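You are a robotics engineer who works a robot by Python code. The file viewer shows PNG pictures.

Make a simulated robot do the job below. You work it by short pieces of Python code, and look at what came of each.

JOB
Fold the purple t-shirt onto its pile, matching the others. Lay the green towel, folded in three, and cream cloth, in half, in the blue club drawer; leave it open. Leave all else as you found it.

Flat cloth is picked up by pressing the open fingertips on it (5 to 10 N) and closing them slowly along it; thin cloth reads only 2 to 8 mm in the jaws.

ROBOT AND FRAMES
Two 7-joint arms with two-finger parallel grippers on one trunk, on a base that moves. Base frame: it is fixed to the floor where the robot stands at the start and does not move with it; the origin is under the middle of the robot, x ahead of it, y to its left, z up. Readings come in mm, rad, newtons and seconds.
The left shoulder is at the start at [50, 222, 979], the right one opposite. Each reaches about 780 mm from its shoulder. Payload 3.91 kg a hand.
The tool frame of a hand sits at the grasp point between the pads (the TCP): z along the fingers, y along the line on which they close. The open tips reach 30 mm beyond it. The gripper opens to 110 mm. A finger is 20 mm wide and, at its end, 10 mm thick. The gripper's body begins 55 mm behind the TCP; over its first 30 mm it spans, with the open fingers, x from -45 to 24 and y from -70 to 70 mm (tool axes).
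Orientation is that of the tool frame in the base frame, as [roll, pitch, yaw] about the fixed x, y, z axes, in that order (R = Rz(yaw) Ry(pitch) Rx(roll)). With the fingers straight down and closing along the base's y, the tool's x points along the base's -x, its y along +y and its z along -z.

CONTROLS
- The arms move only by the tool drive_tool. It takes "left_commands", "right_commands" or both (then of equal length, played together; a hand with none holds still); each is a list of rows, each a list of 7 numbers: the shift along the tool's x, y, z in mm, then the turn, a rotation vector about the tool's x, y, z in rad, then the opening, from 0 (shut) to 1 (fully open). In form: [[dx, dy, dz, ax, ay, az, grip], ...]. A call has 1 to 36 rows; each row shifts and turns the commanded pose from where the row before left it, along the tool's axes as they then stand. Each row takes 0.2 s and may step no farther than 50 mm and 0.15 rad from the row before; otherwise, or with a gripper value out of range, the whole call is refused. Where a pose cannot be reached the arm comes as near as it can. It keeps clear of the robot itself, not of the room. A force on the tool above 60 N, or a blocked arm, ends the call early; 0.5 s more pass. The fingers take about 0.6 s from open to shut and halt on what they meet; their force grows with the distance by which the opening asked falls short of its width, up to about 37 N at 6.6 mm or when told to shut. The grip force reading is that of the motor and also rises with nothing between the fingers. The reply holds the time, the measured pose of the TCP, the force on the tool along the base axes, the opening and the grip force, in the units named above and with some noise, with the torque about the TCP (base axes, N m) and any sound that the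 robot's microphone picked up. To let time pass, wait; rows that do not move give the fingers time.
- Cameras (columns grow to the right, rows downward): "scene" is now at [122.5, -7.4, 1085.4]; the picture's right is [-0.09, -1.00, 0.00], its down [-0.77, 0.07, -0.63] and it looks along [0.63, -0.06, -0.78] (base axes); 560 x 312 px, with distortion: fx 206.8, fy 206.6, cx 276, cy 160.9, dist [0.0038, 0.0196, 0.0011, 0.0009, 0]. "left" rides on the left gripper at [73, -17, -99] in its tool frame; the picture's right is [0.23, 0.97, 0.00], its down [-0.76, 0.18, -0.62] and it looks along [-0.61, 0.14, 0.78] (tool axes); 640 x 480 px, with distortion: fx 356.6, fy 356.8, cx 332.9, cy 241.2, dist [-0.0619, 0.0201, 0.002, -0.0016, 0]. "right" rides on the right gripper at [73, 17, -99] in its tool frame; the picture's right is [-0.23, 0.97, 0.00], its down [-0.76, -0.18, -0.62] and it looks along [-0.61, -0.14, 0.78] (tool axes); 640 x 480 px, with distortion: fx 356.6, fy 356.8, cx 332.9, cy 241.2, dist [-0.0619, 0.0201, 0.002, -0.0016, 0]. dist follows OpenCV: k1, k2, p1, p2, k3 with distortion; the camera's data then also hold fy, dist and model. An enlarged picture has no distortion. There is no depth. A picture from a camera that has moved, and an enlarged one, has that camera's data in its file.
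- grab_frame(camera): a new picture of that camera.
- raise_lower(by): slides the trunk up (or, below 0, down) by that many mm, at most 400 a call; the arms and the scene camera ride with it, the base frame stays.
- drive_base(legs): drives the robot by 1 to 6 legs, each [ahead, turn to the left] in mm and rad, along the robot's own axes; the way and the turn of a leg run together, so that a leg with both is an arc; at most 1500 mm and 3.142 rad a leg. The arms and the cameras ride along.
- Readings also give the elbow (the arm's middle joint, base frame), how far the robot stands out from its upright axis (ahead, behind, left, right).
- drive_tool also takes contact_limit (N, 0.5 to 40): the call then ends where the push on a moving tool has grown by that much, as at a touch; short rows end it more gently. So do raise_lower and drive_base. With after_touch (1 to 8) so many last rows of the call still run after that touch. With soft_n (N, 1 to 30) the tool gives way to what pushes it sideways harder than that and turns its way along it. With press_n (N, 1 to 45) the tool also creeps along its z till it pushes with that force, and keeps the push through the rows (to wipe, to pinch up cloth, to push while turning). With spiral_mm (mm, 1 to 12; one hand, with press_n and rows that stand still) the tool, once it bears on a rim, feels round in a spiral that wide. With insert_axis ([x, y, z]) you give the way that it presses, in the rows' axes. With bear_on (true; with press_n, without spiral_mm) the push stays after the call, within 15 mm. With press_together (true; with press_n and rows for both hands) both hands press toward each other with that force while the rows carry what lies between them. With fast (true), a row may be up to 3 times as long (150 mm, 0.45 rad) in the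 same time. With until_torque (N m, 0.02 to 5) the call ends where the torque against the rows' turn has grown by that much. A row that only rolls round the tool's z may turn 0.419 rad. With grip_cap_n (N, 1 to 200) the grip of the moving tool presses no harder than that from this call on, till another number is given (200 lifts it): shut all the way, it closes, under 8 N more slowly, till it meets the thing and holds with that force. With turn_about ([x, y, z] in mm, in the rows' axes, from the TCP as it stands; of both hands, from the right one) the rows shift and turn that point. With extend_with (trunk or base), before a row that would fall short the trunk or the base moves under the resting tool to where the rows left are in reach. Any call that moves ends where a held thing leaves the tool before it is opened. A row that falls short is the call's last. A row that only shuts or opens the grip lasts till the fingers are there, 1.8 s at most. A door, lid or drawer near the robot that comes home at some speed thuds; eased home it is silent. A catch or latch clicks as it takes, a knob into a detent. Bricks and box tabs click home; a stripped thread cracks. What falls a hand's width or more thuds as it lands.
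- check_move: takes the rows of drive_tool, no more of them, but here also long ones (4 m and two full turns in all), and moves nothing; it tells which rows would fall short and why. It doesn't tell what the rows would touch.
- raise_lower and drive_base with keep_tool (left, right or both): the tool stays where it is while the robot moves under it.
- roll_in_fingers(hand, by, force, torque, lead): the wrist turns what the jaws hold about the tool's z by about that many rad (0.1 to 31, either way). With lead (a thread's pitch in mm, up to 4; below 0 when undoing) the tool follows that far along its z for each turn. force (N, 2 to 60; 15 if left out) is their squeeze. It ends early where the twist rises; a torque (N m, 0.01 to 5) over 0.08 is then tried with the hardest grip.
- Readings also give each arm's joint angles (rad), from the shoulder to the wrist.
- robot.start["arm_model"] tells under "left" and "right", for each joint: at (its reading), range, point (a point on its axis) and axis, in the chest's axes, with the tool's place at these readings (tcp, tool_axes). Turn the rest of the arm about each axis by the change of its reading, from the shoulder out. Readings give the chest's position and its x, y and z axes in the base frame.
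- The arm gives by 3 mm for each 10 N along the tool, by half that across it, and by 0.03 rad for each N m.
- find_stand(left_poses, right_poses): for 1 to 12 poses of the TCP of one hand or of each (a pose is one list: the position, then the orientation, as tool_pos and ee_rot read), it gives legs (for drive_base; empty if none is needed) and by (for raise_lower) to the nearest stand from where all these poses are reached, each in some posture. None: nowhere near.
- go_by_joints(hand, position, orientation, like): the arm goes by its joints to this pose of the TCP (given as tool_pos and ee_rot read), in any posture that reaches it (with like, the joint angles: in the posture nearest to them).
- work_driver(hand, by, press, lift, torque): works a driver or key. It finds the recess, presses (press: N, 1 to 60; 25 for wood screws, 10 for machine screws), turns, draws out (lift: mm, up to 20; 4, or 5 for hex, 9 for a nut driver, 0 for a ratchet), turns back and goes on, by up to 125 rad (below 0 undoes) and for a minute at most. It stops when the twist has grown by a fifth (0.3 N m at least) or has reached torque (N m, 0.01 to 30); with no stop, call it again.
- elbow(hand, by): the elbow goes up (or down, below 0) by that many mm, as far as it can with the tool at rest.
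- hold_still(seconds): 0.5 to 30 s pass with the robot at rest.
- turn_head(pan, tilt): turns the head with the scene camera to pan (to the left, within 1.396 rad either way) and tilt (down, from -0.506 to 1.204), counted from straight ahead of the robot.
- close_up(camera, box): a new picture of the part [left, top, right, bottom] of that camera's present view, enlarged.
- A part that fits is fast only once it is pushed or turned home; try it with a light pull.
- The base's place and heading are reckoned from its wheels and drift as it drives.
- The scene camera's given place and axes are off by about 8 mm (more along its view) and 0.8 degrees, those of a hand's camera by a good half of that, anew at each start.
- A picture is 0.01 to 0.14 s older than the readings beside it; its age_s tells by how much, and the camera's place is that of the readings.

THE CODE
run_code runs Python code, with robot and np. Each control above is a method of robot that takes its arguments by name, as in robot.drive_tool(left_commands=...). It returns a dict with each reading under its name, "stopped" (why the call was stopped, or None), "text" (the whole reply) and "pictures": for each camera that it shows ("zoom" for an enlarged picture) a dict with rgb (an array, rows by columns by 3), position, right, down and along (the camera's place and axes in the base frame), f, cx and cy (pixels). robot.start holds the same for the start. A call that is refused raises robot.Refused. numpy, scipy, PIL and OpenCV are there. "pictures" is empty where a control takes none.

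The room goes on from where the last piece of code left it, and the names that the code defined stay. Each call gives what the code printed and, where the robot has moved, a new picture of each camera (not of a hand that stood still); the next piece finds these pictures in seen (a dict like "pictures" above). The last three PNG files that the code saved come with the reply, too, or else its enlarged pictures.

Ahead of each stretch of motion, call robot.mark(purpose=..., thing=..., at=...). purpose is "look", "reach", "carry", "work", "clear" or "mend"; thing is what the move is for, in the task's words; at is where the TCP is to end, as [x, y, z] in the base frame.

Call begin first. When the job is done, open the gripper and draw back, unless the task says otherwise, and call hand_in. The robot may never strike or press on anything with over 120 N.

Request:
begin()

```text
The code runs in /workdir/runs/start0.
t: 0.0
left_tool_pos: [487.2, 186.7, 847.1]
left_ee_rot: [3.142, 0.0, 3.142]
left_contact_force: [0.0, 0.0, 0.0]
left_moment: [0.0, 0.0, 0.0]
left_opening: 110.2
left_finger_force: 0.1
left_joint angles: [1.66, 0.689, -1.508, 1.571, 1.639, -1.689, 0.888]
left_elbow: [291.0, 396.0, 1002.0]
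right_tool_pos: [511.6, -225.2, 856.3]
right_ee_rot: [3.14, 0.002, 3.14]
right_contact_force: [0.0, 0.0, 0.0]
right_moment: [0.0, 0.0, 0.0]
right_opening: 110.2
right_finger_force: 0.0
right_joint angles: [1.705, 0.714, -1.555, 1.442, -1.482, 1.684, -2.407]
right_elbow: [286.0, -402.0, 1011.0]
trunk travel left (down, up): [-221.0, 261.0]
robot x, y, heading: [-0.8, 0.9, 0.002]
stands out: [560.0, 290.0, 460.0, 460.0]
chest position: [0.0, 0.0, 979.1]
chest axes: [[1.0, 0.0, 0.0], [0.0, 1.0, 0.0], [0.0, 0.0, 1.0]]
head pan, tilt: [-0.091, 0.888]
at 0 s; pictures: scene, right, left
```

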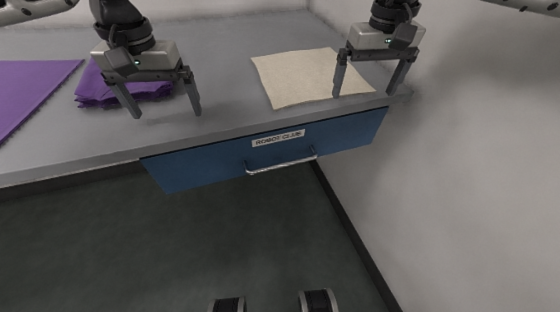

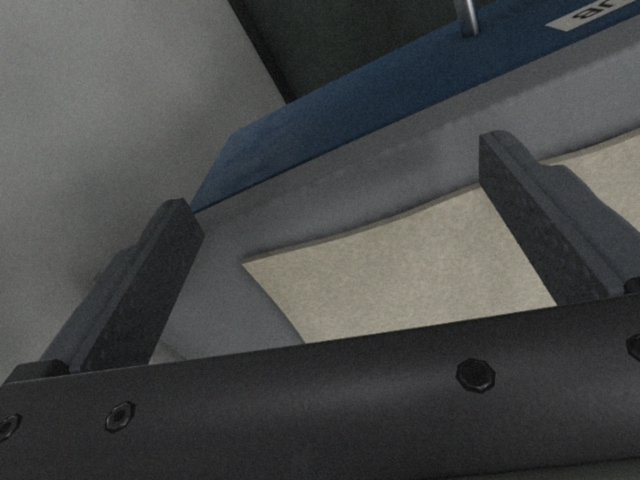

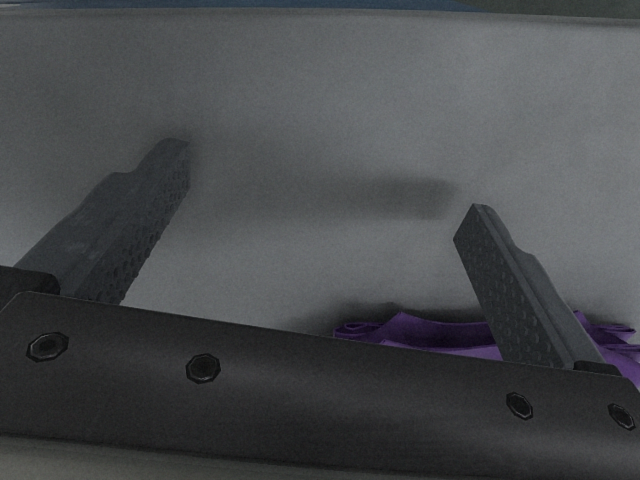

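```python
print(robot.start.keys())
for k,v in robot.start.items():
    if k not in('pictures','text'): print(k,v)
for k,p in robot.start['pictures'].items():
    print(k,{a:b for a,b in p.items() if a!='rgb'})
print([m for m in dir(robot) if not m.startswith('_')])
import os; print(os.getcwd(), os.listdir('.'))
r=robot.close_up(camera='scene',box=[0,0,280,156])
r=robot.close_up(camera='scene',box=[200,0,480,200])
print(r['text'])
```

```text
dict_keys(['stopped', 'text', 't', 'left_tool_pos', 'left_ee_rot', 'left_contact_force', 'left_moment', 'left_opening', 'left_finger_force', 'left_joint angles', 'left_elbow', 'right_tool_pos', 'right_ee_rot', 'right_contact_force', 'right_moment', 'right_opening', 'right_finger_force', 'right_joint angles', 'right_elbow', 'trunk travel left (down, up)', 'robot x, y, heading', 'stands out', 'chest position', 'chest axes', 'head pan, tilt', 'pictures', 'arm_model'])
stopped None
t 0.0
left_tool_pos [487.2, 186.7, 847.1]
left_ee_rot [3.142, 0.0, 3.142]
left_contact_force [0.0, 0.0, 0.0]
left_moment [0.0, 0.0, 0.0]
left_opening 110.2
left_finger_force 0.1
left_joint angles [1.66, 0.689, -1.508, 1.571, 1.639, -1.689, 0.888]
left_elbow [291.0, 396.0, 1002.0]
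right_tool_pos [511.6, -225.2, 856.3]
right_ee_rot [3.14, 0.002, 3.14]
right_contact_force [0.0, 0.0, 0.0]
right_moment [0.0, 0.0, 0.0]
right_opening 110.2
right_finger_force 0.0
right_joint angles [1.705, 0.714, -1.555, 1.442, -1.482, 1.684, -2.407]
right_elbow [286.0, -402.0, 1011.0]
trunk travel left (down, up) [-221.0, 261.0]
robot x, y, heading [-0.8, 0.9, 0.002]
stands out [560.0, 290.0, 460.0, 460.0]
chest position [0.0, 0.0, 979.1]
chest axes [[1.0, 0.0, 0.0], [0.0, 1.0, 0.0], [0.0, 0.0, 1.0]]
head pan, tilt [-0.091, 0.888]
arm_model {'left': {'at': [1.65894, 0.68888, -1.50779, 1.5708, 1.63939, -1.68878, 0.8889], 'range': [[-1.15192, 2.96706], [-0.40143, 2.56563], [-2.56563, 2.56563], [0.03491, 2.51327], [-2.86234, 2.86234], [-2.00713, 2.00713], [-3.00197, 3.00197]], 'point': [[50.0, 157.8, 0.0], [50.0, 222.2, 0.0], [118.6, 279.0, 6.1], [291.4, 396.0, 22.6], [364.5, 337.7, 34.9], [487.1, 186.9, 58.1], [487.2, 186.8, 3.1]], 'axis': [[0.0, -1.0, 0.0], [-0.0881, 0.0, 0.9961], [-0.7689, -0.6357, -0.068], [0.1277, -0.0485, -0.9906], [-0.6264, 0.7704, -0.1185], [-0.7759, -0.6308, 0.0002], [-0.0004, 0.0007, 1.0]], 'slides': [False, False, False, False, False, False, False], 'tcp': [487.2, 186.7, -131.9], 'tool_axes': [[-1.0, -0.0007, -0.0004], [-0.0007, 1.0, -0.0007], [0.0004, -0.0007, -1.0]]}, 'right': {'at': [1.70554, 0.71419, -1.55561, 1.44217, -1.48248, 1.68442, -2.40681], 'range': [[-1.15192, 2.96706], [-0.40143, 2.56563], [-2.56563, 2.56563], [0.03491, 2.51327], [-2.86234, 2.86234], [-2.00713, 2.00713], [-3.00197, 3.00197]], 'point': [[50.0, -157.8, 0.0], [50.0, -222.2, 0.0], [116.8, -280.7, 9.1], [285.8, -402.1, 32.3], [366.9, -355.7, 44.6], [511.4, -225.4, 67.2], [511.5, -225.4, 12.2]], 'axis': [[0.0, -1.0, 0.0], [0.1344, 0.0, -0.9909], [0.7487, -0.6551, 0.1016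], [-0.1442, -0.0114, 0.9895], [0.7377, 0.6652, 0.1152], [-0.6697, 0.7427, 0.0002], [0.0012, 0.0013, -1.0]], 'slides': [False, False, False, False, False, False, False], 'tcp': [511.7, -225.2, -122.8], 'tool_axes': [[-1.0, 0.001, -0.0012], [0.001, 1.0, 0.0013], [0.0012, 0.0013, -1.0]]}}
scene {'position': array([ 122.5,   -7.4, 1085.4]), 'right': array([-0.0905, -0.9959,  0.    ]), 'down': array([-0.7724,  0.0702, -0.6313]), 'along': array([ 0.6287, -0.0571, -0.7755]), 'f': 206.8, 'cx': 276.0, 'cy': 160.9, 'fy': 206.6, 'dist': array([0.0038, 0.0196, 0.0011, 0.0009, 0.    ]), 'model': 'radial', 'age_s': 0.047}
right {'position': array([ 437.4, -208.1,  955.4]), 'right': array([0.2288, 0.9735, 0.0022]), 'down': array([ 0.7606, -0.1802,  0.6238]), 'along': array([ 0.6076, -0.141 , -0.7816]), 'f': 356.6, 'cx': 332.9, 'cy': 241.2, 'fy': 356.8, 'dist': array([-0.0619,  0.0201,  0.002 , -0.0016,  0.    ]), 'model': 'radial', 'age_s': 0.045}
left {'position': array([413.3, 170.4, 945.8]), 'right': array([-2.274e-01,  9.738e-01,  3.000e-04]), 'down': array([0.7614, 0.1777, 0.6235]), 'along': array([ 0.6071,  0.142 , -0.7818]), 'f': 356.6, 'cx': 332.9, 'cy': 241.2, 'fy': 356.8, 'dist': array([-0.0619,  0.0201,  0.002 , -0.0016,  0.    ]), 'model': 'radial', 'age_s': 0.042}
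['Refused', 'start']
/workdir/runs/start0 ['now.json', '.link', '.new', '.mark', '.shown', 'printed.txt', 'pics']
1.57 times; it has an f, cx and cy of its own
at 0 s; pictures: 002_zoom.png, 003_zoom.png
```

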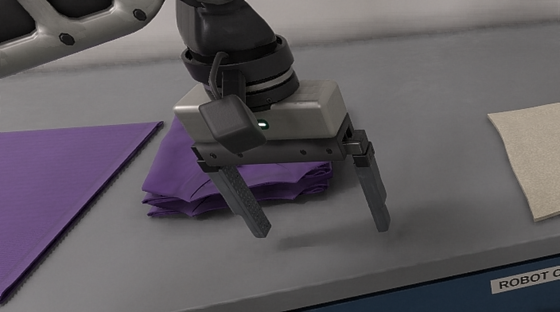

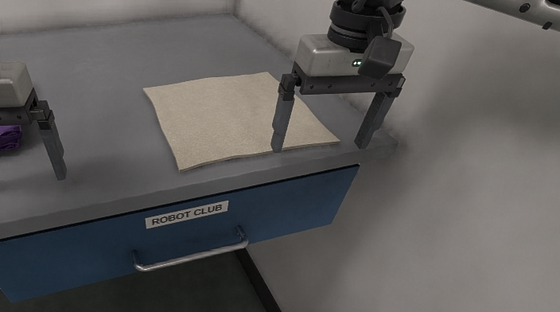

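```python
import numpy as np, cv2
from PIL import Image
from scipy.spatial.transform import Rotation as Rot
def save(p,name,scale=1):
    im=Image.fromarray(p['rgb'] if isinstance(p,dict) else p)
    if scale!=1: im=im.resize((int(im.width*scale),int(im.height*scale)),Image.LANCZOS)
    im.save(name)
def grab(c):
    r=robot.grab_frame(camera=c); return r['pictures'][c]
P={}
P['s0']=grab('scene')
robot.mark(purpose='look',thing='the table with shirt and towel',at=[487,187,847])
r=robot.turn_head(pan=0.8,tilt=0.6)
print(r['text'])
P['s1']=grab('scene')
save(P['s1'],'a.png',2)
```

```text
t: 1.6
left_tool_pos: [487.2, 186.7, 847.1]
left_ee_rot: [3.142, 0.0, 3.142]
left_contact_force: [0.0, -0.1, 0.0]
left_moment: [0.01, 0.0, -0.01]
left_opening: 110.2
left_finger_force: 0.1
left_joint angles: [1.66, 0.689, -1.508, 1.571, 1.639, -1.689, 0.888]
left_elbow: [291.0, 396.0, 1002.0]
right_tool_pos: [511.6, -225.2, 856.2]
right_ee_rot: [3.14, 0.002, 3.14]
right_contact_force: [0.0, 0.0, 0.1]
right_moment: [-0.01, -0.01, 0.0]
right_opening: 110.2
right_finger_force: 0.0
right_joint angles: [1.705, 0.714, -1.555, 1.442, -1.482, 1.684, -2.407]
right_elbow: [286.0, -402.0, 1011.0]
trunk travel left (down, up): [-221.0, 261.0]
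robot x, y, heading: [-0.8, 0.9, 0.002]
stands out: [560.0, 290.0, 460.0, 460.0]
chest position: [0.0, 0.0, 979.0]
chest axes: [[1.0, 0.0, 0.0], [0.0, 1.0, 0.0], [0.0, 0.0, 1.0]]
head pan, tilt: [0.798, 0.599]
at 2 s; pictures: scene, a.png
```

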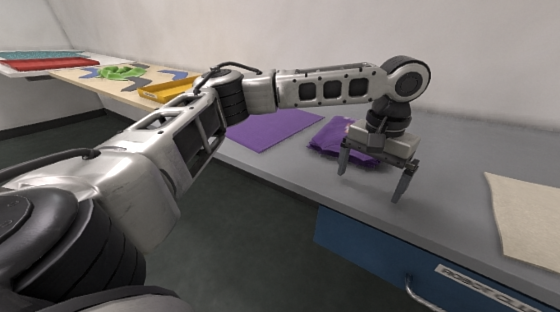

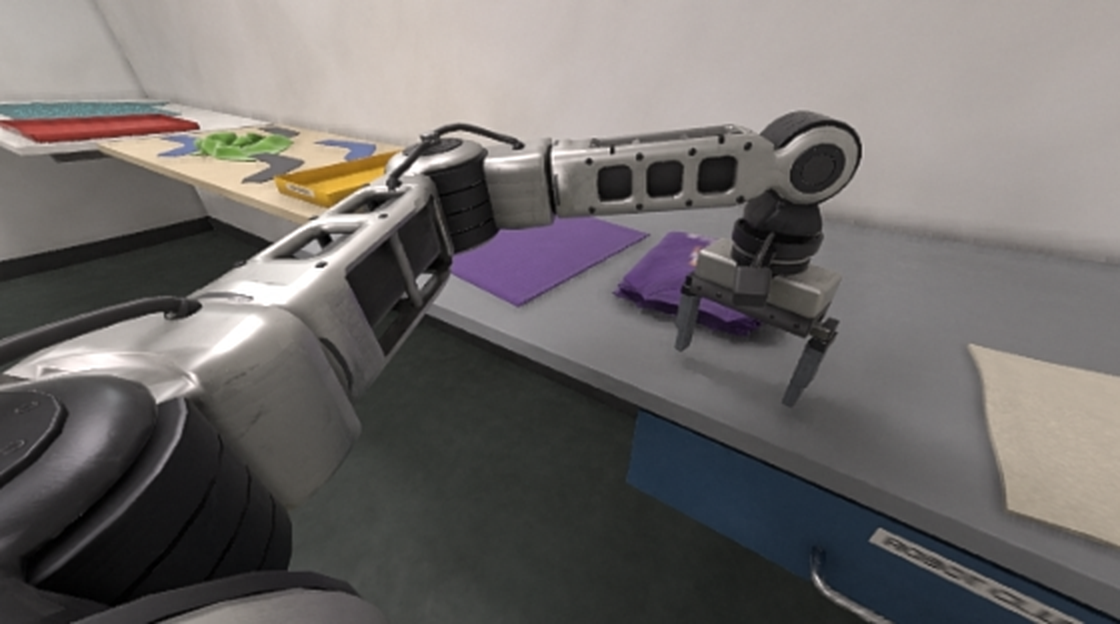

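```python
r=robot.close_up(camera='scene',box=[0,30,210,147]);P['z1']=r['pictures']['zoom'];save(P['z1'],'a.png',2)
r=robot.close_up(camera='scene',box=[220,90,400,190]);P['z2']=r['pictures']['zoom'];save(P['z2'],'b.png',2)
r=robot.close_up(camera='scene',box=[70,50,163,102]);P['z3']=r['pictures']['zoom'];save(P['z3'],'c.png',2)
print({a:b for a,b in P['z3'].items() if a!='rgb'})
```

```text
{'position': array([ 107.8,   69.6, 1111.6]), 'right': array([ 0.716 , -0.6981,  0.    ]), 'down': array([-0.3936, -0.4036, -0.826 ]), 'along': array([ 0.5766,  0.5914, -0.5637]), 'f': 1227.5, 'cx': 1211.9, 'cy': 655.2, 'age_s': 0.039}
at 2 s; pictures: a.png, b.png, c.png
```

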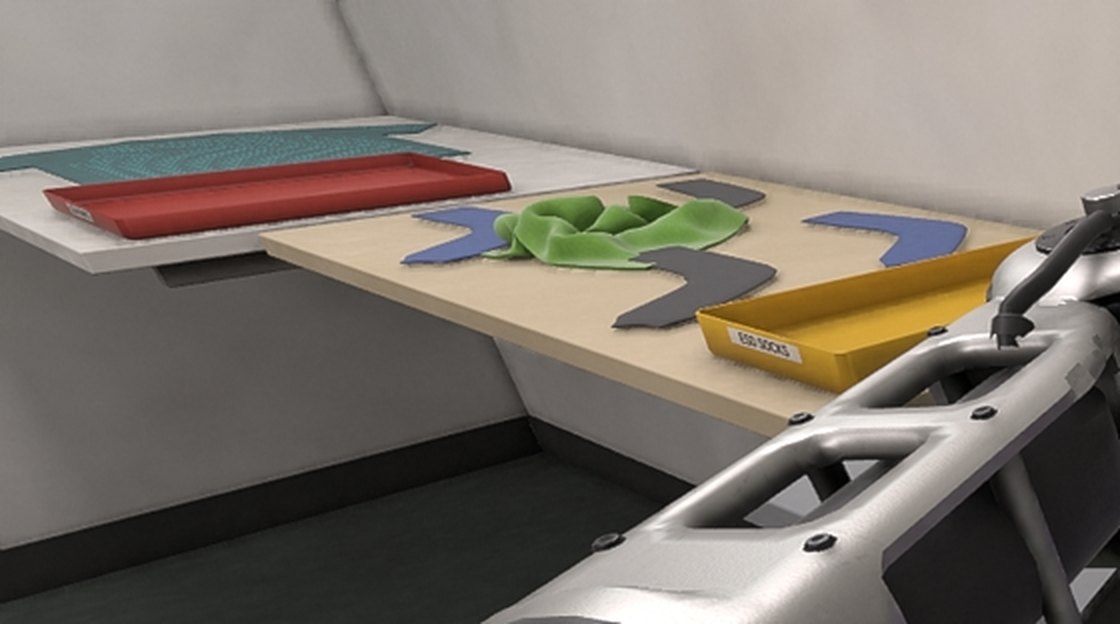

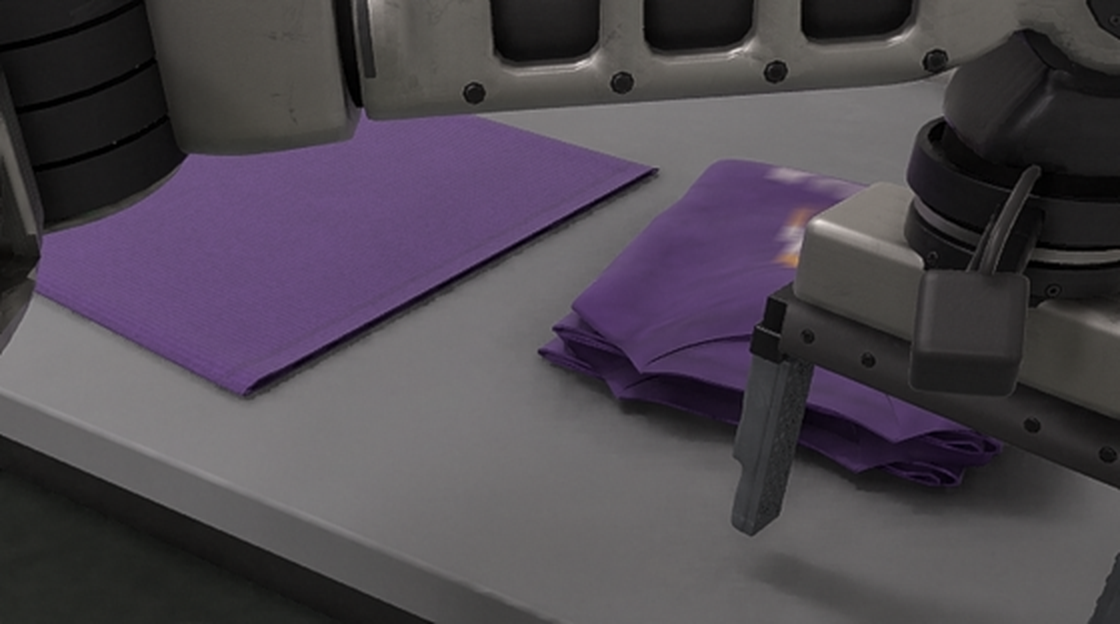

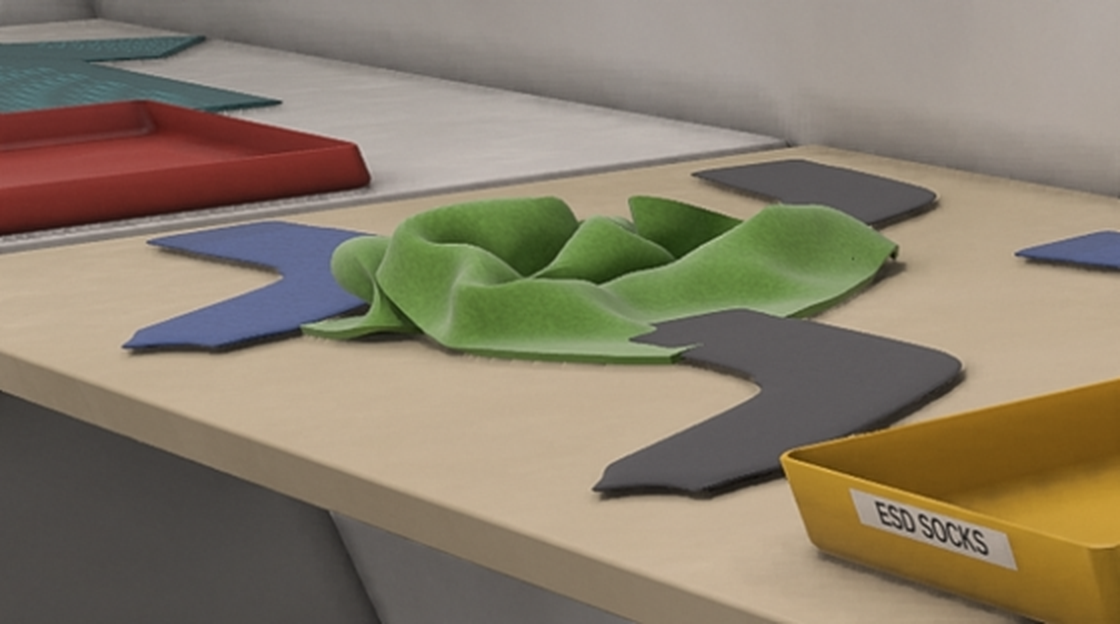

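```python
def Kd(p):
    K=np.array([[p['f'],0,p['cx']],[0,p.get('fy',p['f']),p['cy']],[0,0,1.]])
    return K,np.array(p.get('dist',np.zeros(5)),float)
def Rc(p): return np.array([p['right'],p['down'],p['along']],float).T
def ray(p,uv):
    K,d=Kd(p)
    n=cv2.undistortPointsIter(np.array(uv,float).reshape(-1,1,2),K,d,None,None,(3,50,1e-9)).reshape(-1,2)
    v=np.c_[n,np.ones(len(n))]@Rc(p).T
    return v/np.linalg.norm(v,axis=1,keepdims=True)
def onz(p,uv,z):
    v=ray(p,uv); o=np.array(p['position'],float)
    return o+v*((z-o[2])/v[:,2:3])
def proj(p,X):
    K,d=Kd(p); X=np.array(X,float).reshape(-1,3)
    c=(X-p['position'])@Rc(p)
    uv,_=cv2.projectPoints(c,np.zeros(3),np.zeros(3),K,d)
    return uv.reshape(-1,2)
def tri(obs):
    A=np.zeros((3,3));b=np.zeros(3);L=[]
    for p,uv in obs:
        v=ray(p,uv)[0];o=np.array(p['position'],float);M=np.eye(3)-np.outer(v,v);A+=M;b+=M@o;L.append((M,o))
    X=np.linalg.solve(A,b)
    return X,[np.linalg.norm(M@(X-o)) for M,o in L]
def ortho(p,x0,x1,y0,y1,z,s=1.0,grid=50):
    # top view: up = +x, left = +y
    xs=np.arange(x1,x0,-1/s);ys=np.arange(y1,y0,-1/s)
    X,Y=np.meshgrid(xs,ys,indexing='ij')
    Pt=np.stack([X,Y,np.full_like(X,z)],-1).reshape(-1,3)
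    c=(Pt-p['position'])@Rc(p)
    K,d=Kd(p)
    zz=np.maximum(c[:,2],1e-3);x=c[:,0]/zz;y=c[:,1]/zz;r2=x*x+y*y
    f=1+d[0]*r2+d[1]*r2*r2
    xd=x*f+2*d[2]*x*y+d[3]*(r2+2*x*x);yd=y*f+d[2]*(r2+2*y*y)+2*d[3]*x*y
    u=K[0,0]*xd+K[0,2];v=K[1,1]*yd+K[1,2]
    u[(c[:,2]<1)|(r2>6)]=-10
    im=cv2.remap(np.ascontiguousarray(p['rgb']),u.reshape(X.shape).astype('f4'),v.reshape(X.shape).astype('f4'),cv2.INTER_CUBIC)
    if grid: im=gridon(im,x0,x1,y0,y1,s,grid)
    return im
def gridon(im,x0,x1,y0,y1,s,grid):
    ov=im.copy()
    for x in np.arange(np.ceil(x0/grid)*grid,x1,grid):
        r=int(round((x1-x)*s));cv2.line(ov,(0,r),(im.shape[1],r),(255,255,0),1)
    for y in np.arange(np.ceil(y0/grid)*grid,y1,grid):
        c=int(round((y1-y)*s));cv2.line(ov,(c,0),(c,im.shape[0]),(255,255,0),1)
    im=cv2.addWeighted(im,.8,ov,.2,0)
    for x in np.arange(np.ceil(x0/grid)*grid,x1,grid):
        r=int(round((x1-x)*s));cv2.putText(im,'%d'%x,(2,r-2),0,.38,(255,255,0),1)
    for y in np.arange(np.ceil(y0/grid)*grid,y1,grid):
        c=int(round((y1-y)*s));cv2.putText(im,'%d'%y,(c+2,12),0,.38,(0,255,255),1)
    return im
np.set_printoptions(precision=3,suppress=True)
S0=robot.start['pictures']
print(tri([(S0['scene'],(375.5,91.5)),(S0['right'],(243,263))]))
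r=robot.turn_head(pan=1.39,tilt=0.35)
P['s2']=grab('scene');save(P['s2'],'a.png',2)
```

```text
(array([ 571.352, -300.745,  786.463]), [np.float64(2.6754866627081944), np.float64(2.675486662708308)])
at 3 s; pictures: scene, a.png
```

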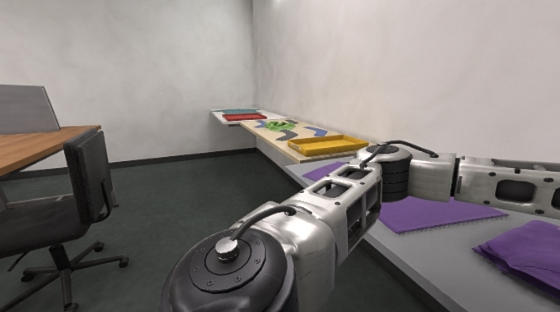

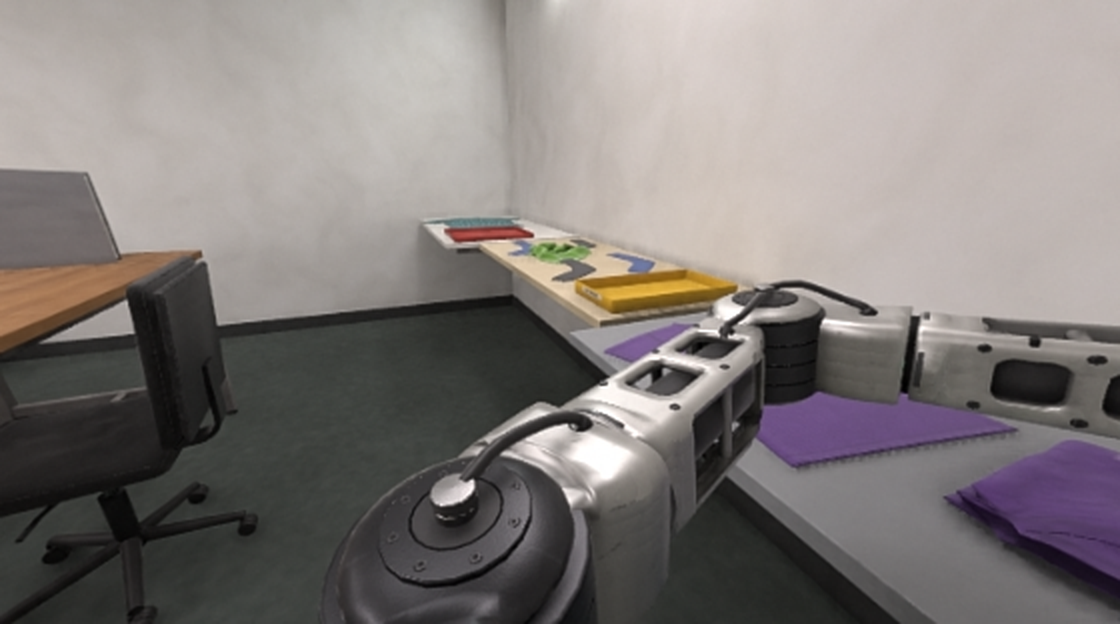

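```python
a=ortho(P['s0'],300,1200,-600,800,783,0.8,100)
save(a,'a.png')
b=ortho(P['s2'],-900,1200,-100,3000,783,0.4,200);save(b,'b.png')
c=ortho(P['s2'],-1500,1200,-100,3500,0,0.3,200);save(c,'c.png')
print('table edge',onz(P['s0'],[(0,174),(140,148),(410,91)],783))
print('chair',onz(P['s2'],[(124,263),(99,246),(70,308),(27,276)],20))
print('wall',onz(P['s0'],[(312,163),(387,311)],0), onz(P['s2'],[(257,153),(110,168)],0))
```

```text
table edge [[ 382.395  442.495  783.   ]
 [ 425.096  235.532  783.   ]
 [ 568.308 -394.273  783.   ]]
chair [[ -742.908  1344.114    20.   ]
 [ -998.089  1553.235    20.   ]
 [ -865.648  1085.082    20.   ]
 [-1257.812  1370.353    20.   ]]
wall [[ 962.529 -326.191    0.   ]
 [ 149.269 -478.199    0.   ]] [[  359.696  3629.09      0.   ]
 [-1810.497  3307.283     0.   ]]
at 3 s; pictures: a.png, b.png, c.png
```

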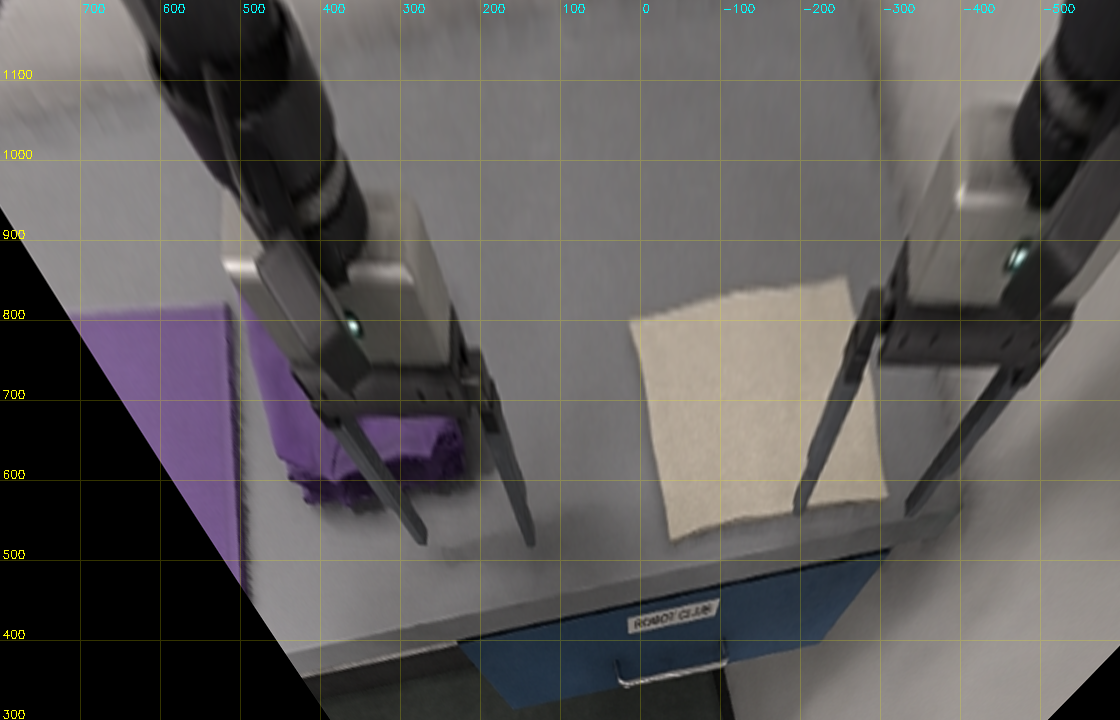

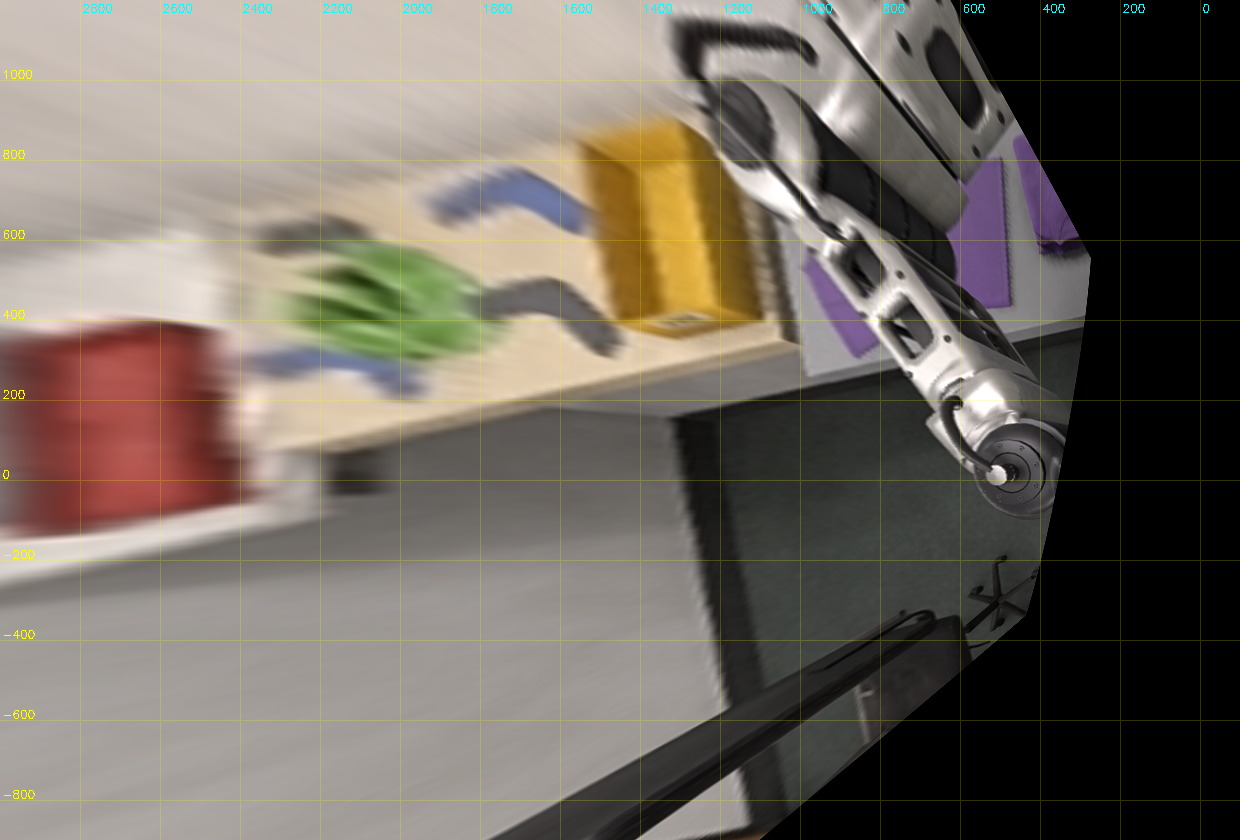

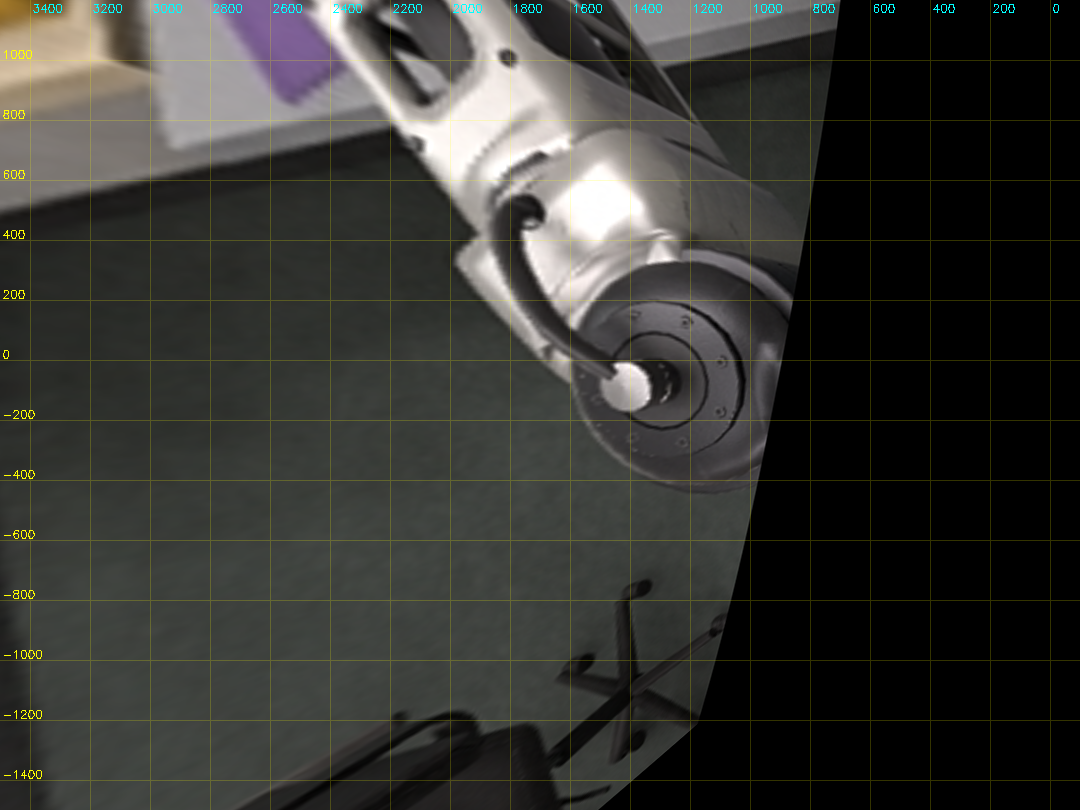

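```python
import time
def brief(r):
    ks=['t','left_tool_pos','left_ee_rot','left_contact_force','left_opening','left_finger_force','right_tool_pos','right_ee_rot','right_contact_force','right_opening','right_finger_force','robot x, y, heading','chest position','stands out','left_elbow','right_elbow']
    print('stopped:',r.get('stopped'),'|',' '.join('%s=%s'%(k.replace('left_','L').replace('right_','R').replace('contact_',''),r[k]) for k in ks if k in r))
    known=set(robot.start.keys())
    for l in r['text'].split('\n'):
        if l.split(':')[0] not in known and not l.startswith('at '): print('   >',l)
robot.mark(purpose='reach',thing='purple t-shirt',at=[487,187,1097])
t0=time.time()
r=robot.raise_lower(by=250);brief(r)
r=robot.turn_head(pan=0.45,tilt=1.1)
P['s3']=grab('scene');save(P['s3'],'a.png',2)
print(time.time()-t0)
```

```text
stopped: None | t=6.8 Ltool_pos=[487.0, 186.8, 1096.3] Lee_rot=[3.142, 0.0, -3.14] Lforce=[0.5, -2.0, -1.2] Lopening=110.2 Lfinger_force=0.1 Rtool_pos=[511.6, -225.1, 1105.4] Ree_rot=[3.14, 0.002, 3.14] Rforce=[1.3, -0.8, 0.0] Ropening=110.2 Rfinger_force=0.0 robot x, y, heading=[-0.8, 0.9, 0.002] chest position=[0.1, -0.0, 1230.6] stands out=[560.0, 290.0, 460.0, 460.0] Lelbow=[291.0, 396.0, 1251.0] Relbow=[286.0, -402.0, 1261.0]
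5.179456949234009
at 8 s; pictures: scene, right, left, a.png
```

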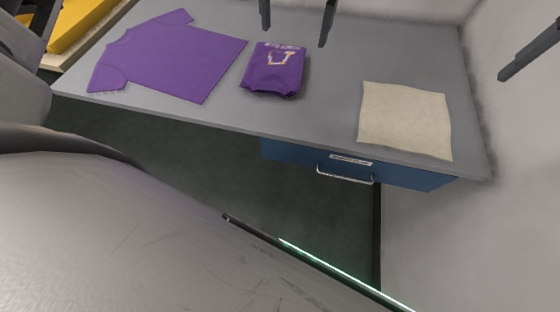

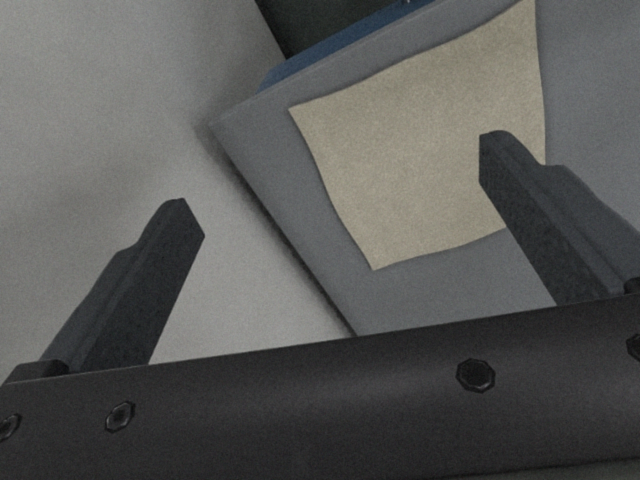

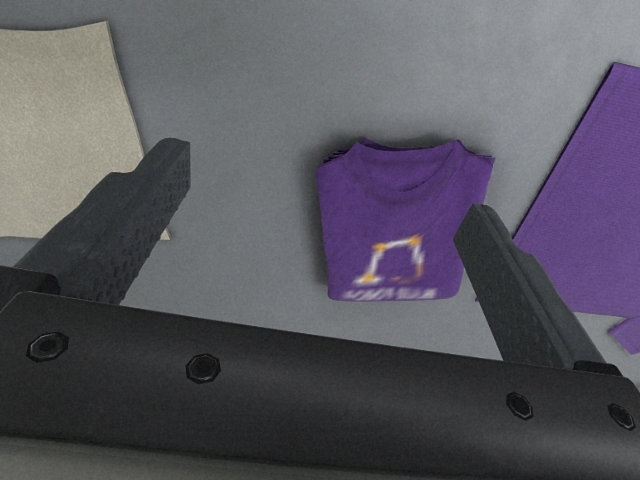

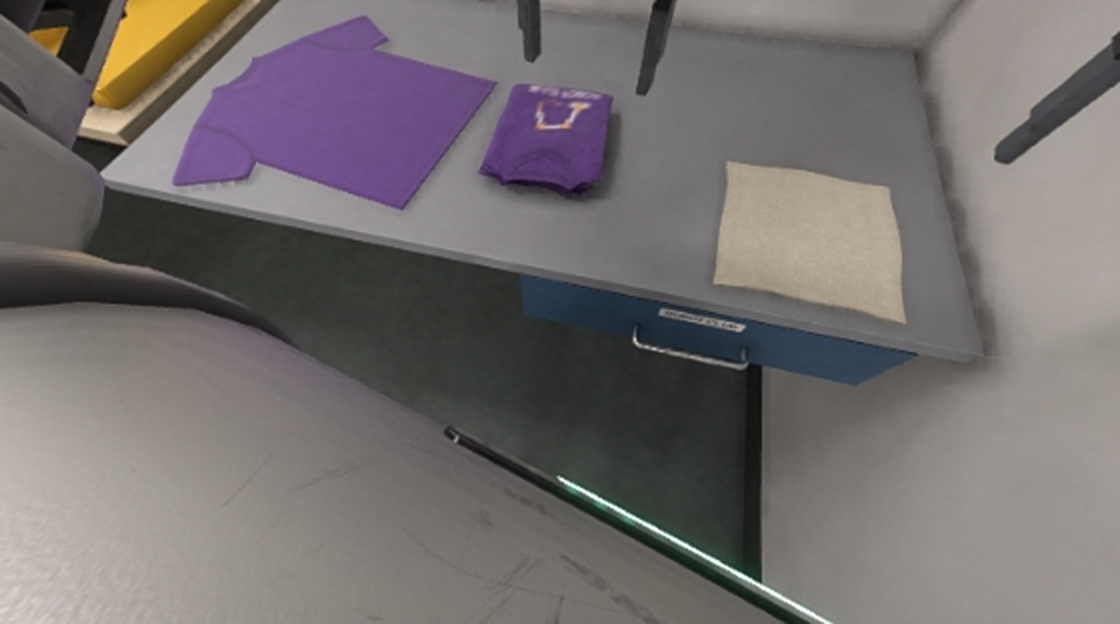

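```python
P['l3']=seen['left'];P['r3']=seen['right']
print({a:b for a,b in P['s3'].items() if a!='rgb'})
def zoom(c,box):
    return robot.close_up(camera=c,box=[int(b) for b in box])['pictures']['zoom']
P['zp']=zoom('left',[290,120,530,320]);save(P['zp'],'a.png',1.5)
P['zs']=zoom('scene',[70,0,270,112]);save(P['zs'],'b.png',2)
P['zps']=zoom('scene',[225,35,335,105]);save(P['zps'],'c.png',2)
print(tri([(S0['right'],(243,263)),(P['r3'],(289.5,109))]))
print(tri([(S0['scene'],(375.5,91.5)),(P['s3'],(452.8,161.5))]))
print(tri([(P['l3'],(107,21.5)),(P['s3'],(357.5,141.5)),(S0['scene'],(274,109))]))
print(tri([(P['l3'],(170,239)),(P['s3'],(363.5,80.5)),(S0['scene'],(251,57.5))]))
print(tri([(P['l3'],(614,63)),(P['s3'],(201,104))]))
```

```text
{'position': array([ 101.1,   29.7, 1321. ]), 'right': array([ 0.436, -0.9  ,  0.   ]), 'down': array([-0.801, -0.389, -0.455]), 'along': array([ 0.409,  0.198, -0.891]), 'f': 206.8, 'cx': 276.0, 'cy': 160.9, 'fy': 206.6, 'dist': array([0.004, 0.02 , 0.001, 0.001, 0.   ]), 'model': 'radial', 'age_s': 0.028}
(array([ 550.145, -282.561,  815.195]), [np.float64(0.6728055964983987), np.float64(0.6728055964983278)])
(array([ 563.064, -301.369,  790.516]), [np.float64(2.4335657543756697), np.float64(2.433565754375729)])
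(array([504.537, -39.283, 798.081]), [np.float64(3.1658719339112302), np.float64(4.325361376550665), np.float64(1.9342031832200928)])
(array([776.804,   9.697, 790.301]), [np.float64(1.600204392380062), np.float64(3.3835635250908447), np.float64(2.0228118057858815)])
(array([420.2  , 462.907, 805.77 ]), [np.float64(6.157310493142782), np.float64(6.157310493142427)])
at 8 s; pictures: a.png, b.png, c.png
```

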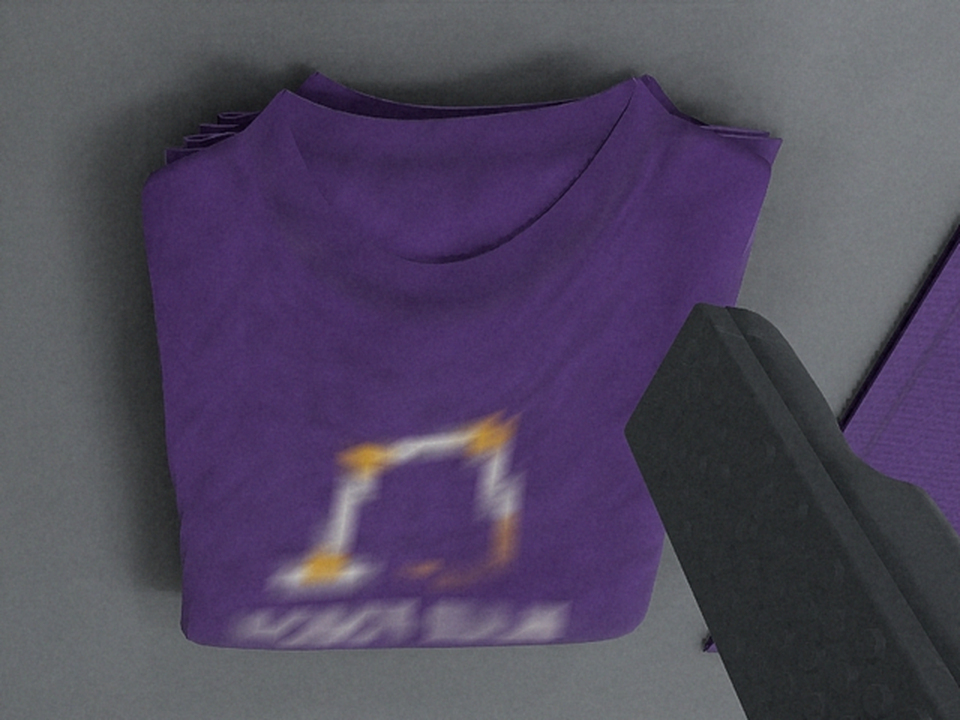

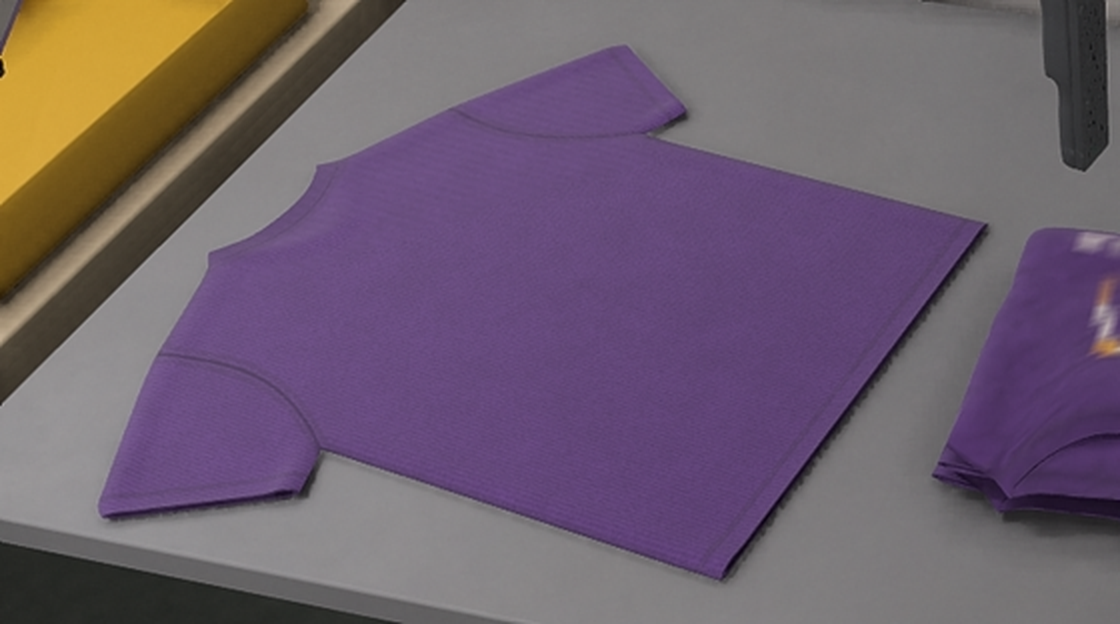

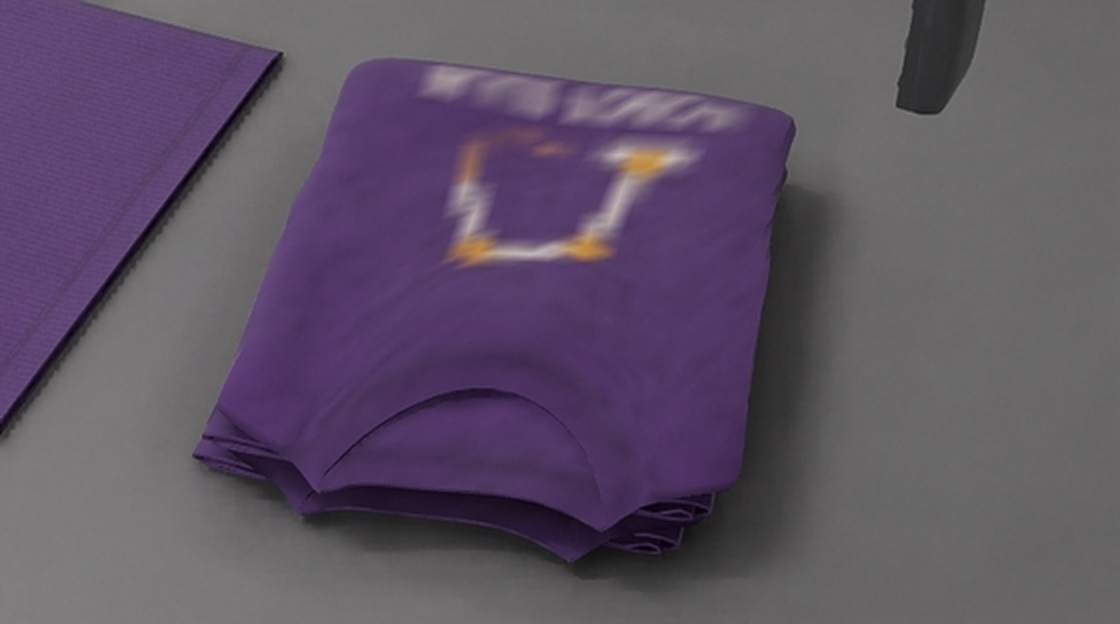

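```python
def Rz(a): return np.array([[np.cos(a),-np.sin(a),0],[np.sin(a),np.cos(a),0],[0,0,1.]])
print(onz(P['s3'],[(51,89.5),(150,109.5),(260,132),(380,155.5),(490,177),(459,26),(330,11),(140,0)],790))
TH=0.205;ORG=np.zeros(3)
def toT(X): return (np.array(X,float)-ORG)@Rz(TH)
def toB(X): return np.array(X,float)@Rz(TH).T+ORG
def camT(p):
    q=dict(p);q['position']=toT(p['position'])
    for k in('right','down','along'): q[k]=np.array(p[k])@Rz(TH)
    return q
save(ortho(camT(P['s3']),400,1200,-550,950,790,0.9,50),'a.png')
save(ortho(camT(P['zs']),400,1150,250,950,792,1.3,50),'b.png')
save(np.hstack([ortho(camT(P['zps']),550,950,30,380,825,1.8,50),ortho(camT(P['zp']),550,950,30,380,825,1.8,50)]),'c.png')
```

```text
[[ 257.668  950.068  790.   ]
 [ 335.077  604.099  790.   ]
 [ 413.895  236.704  790.   ]
 [ 493.086 -116.667  790.   ]
 [ 553.929 -393.512  790.   ]
 [1240.986 -258.461  790.   ]
 [1137.27   261.513  790.   ]
 [ 823.769 1081.048  790.   ]]
at 8 s; pictures: a.png, b.png, c.png
```

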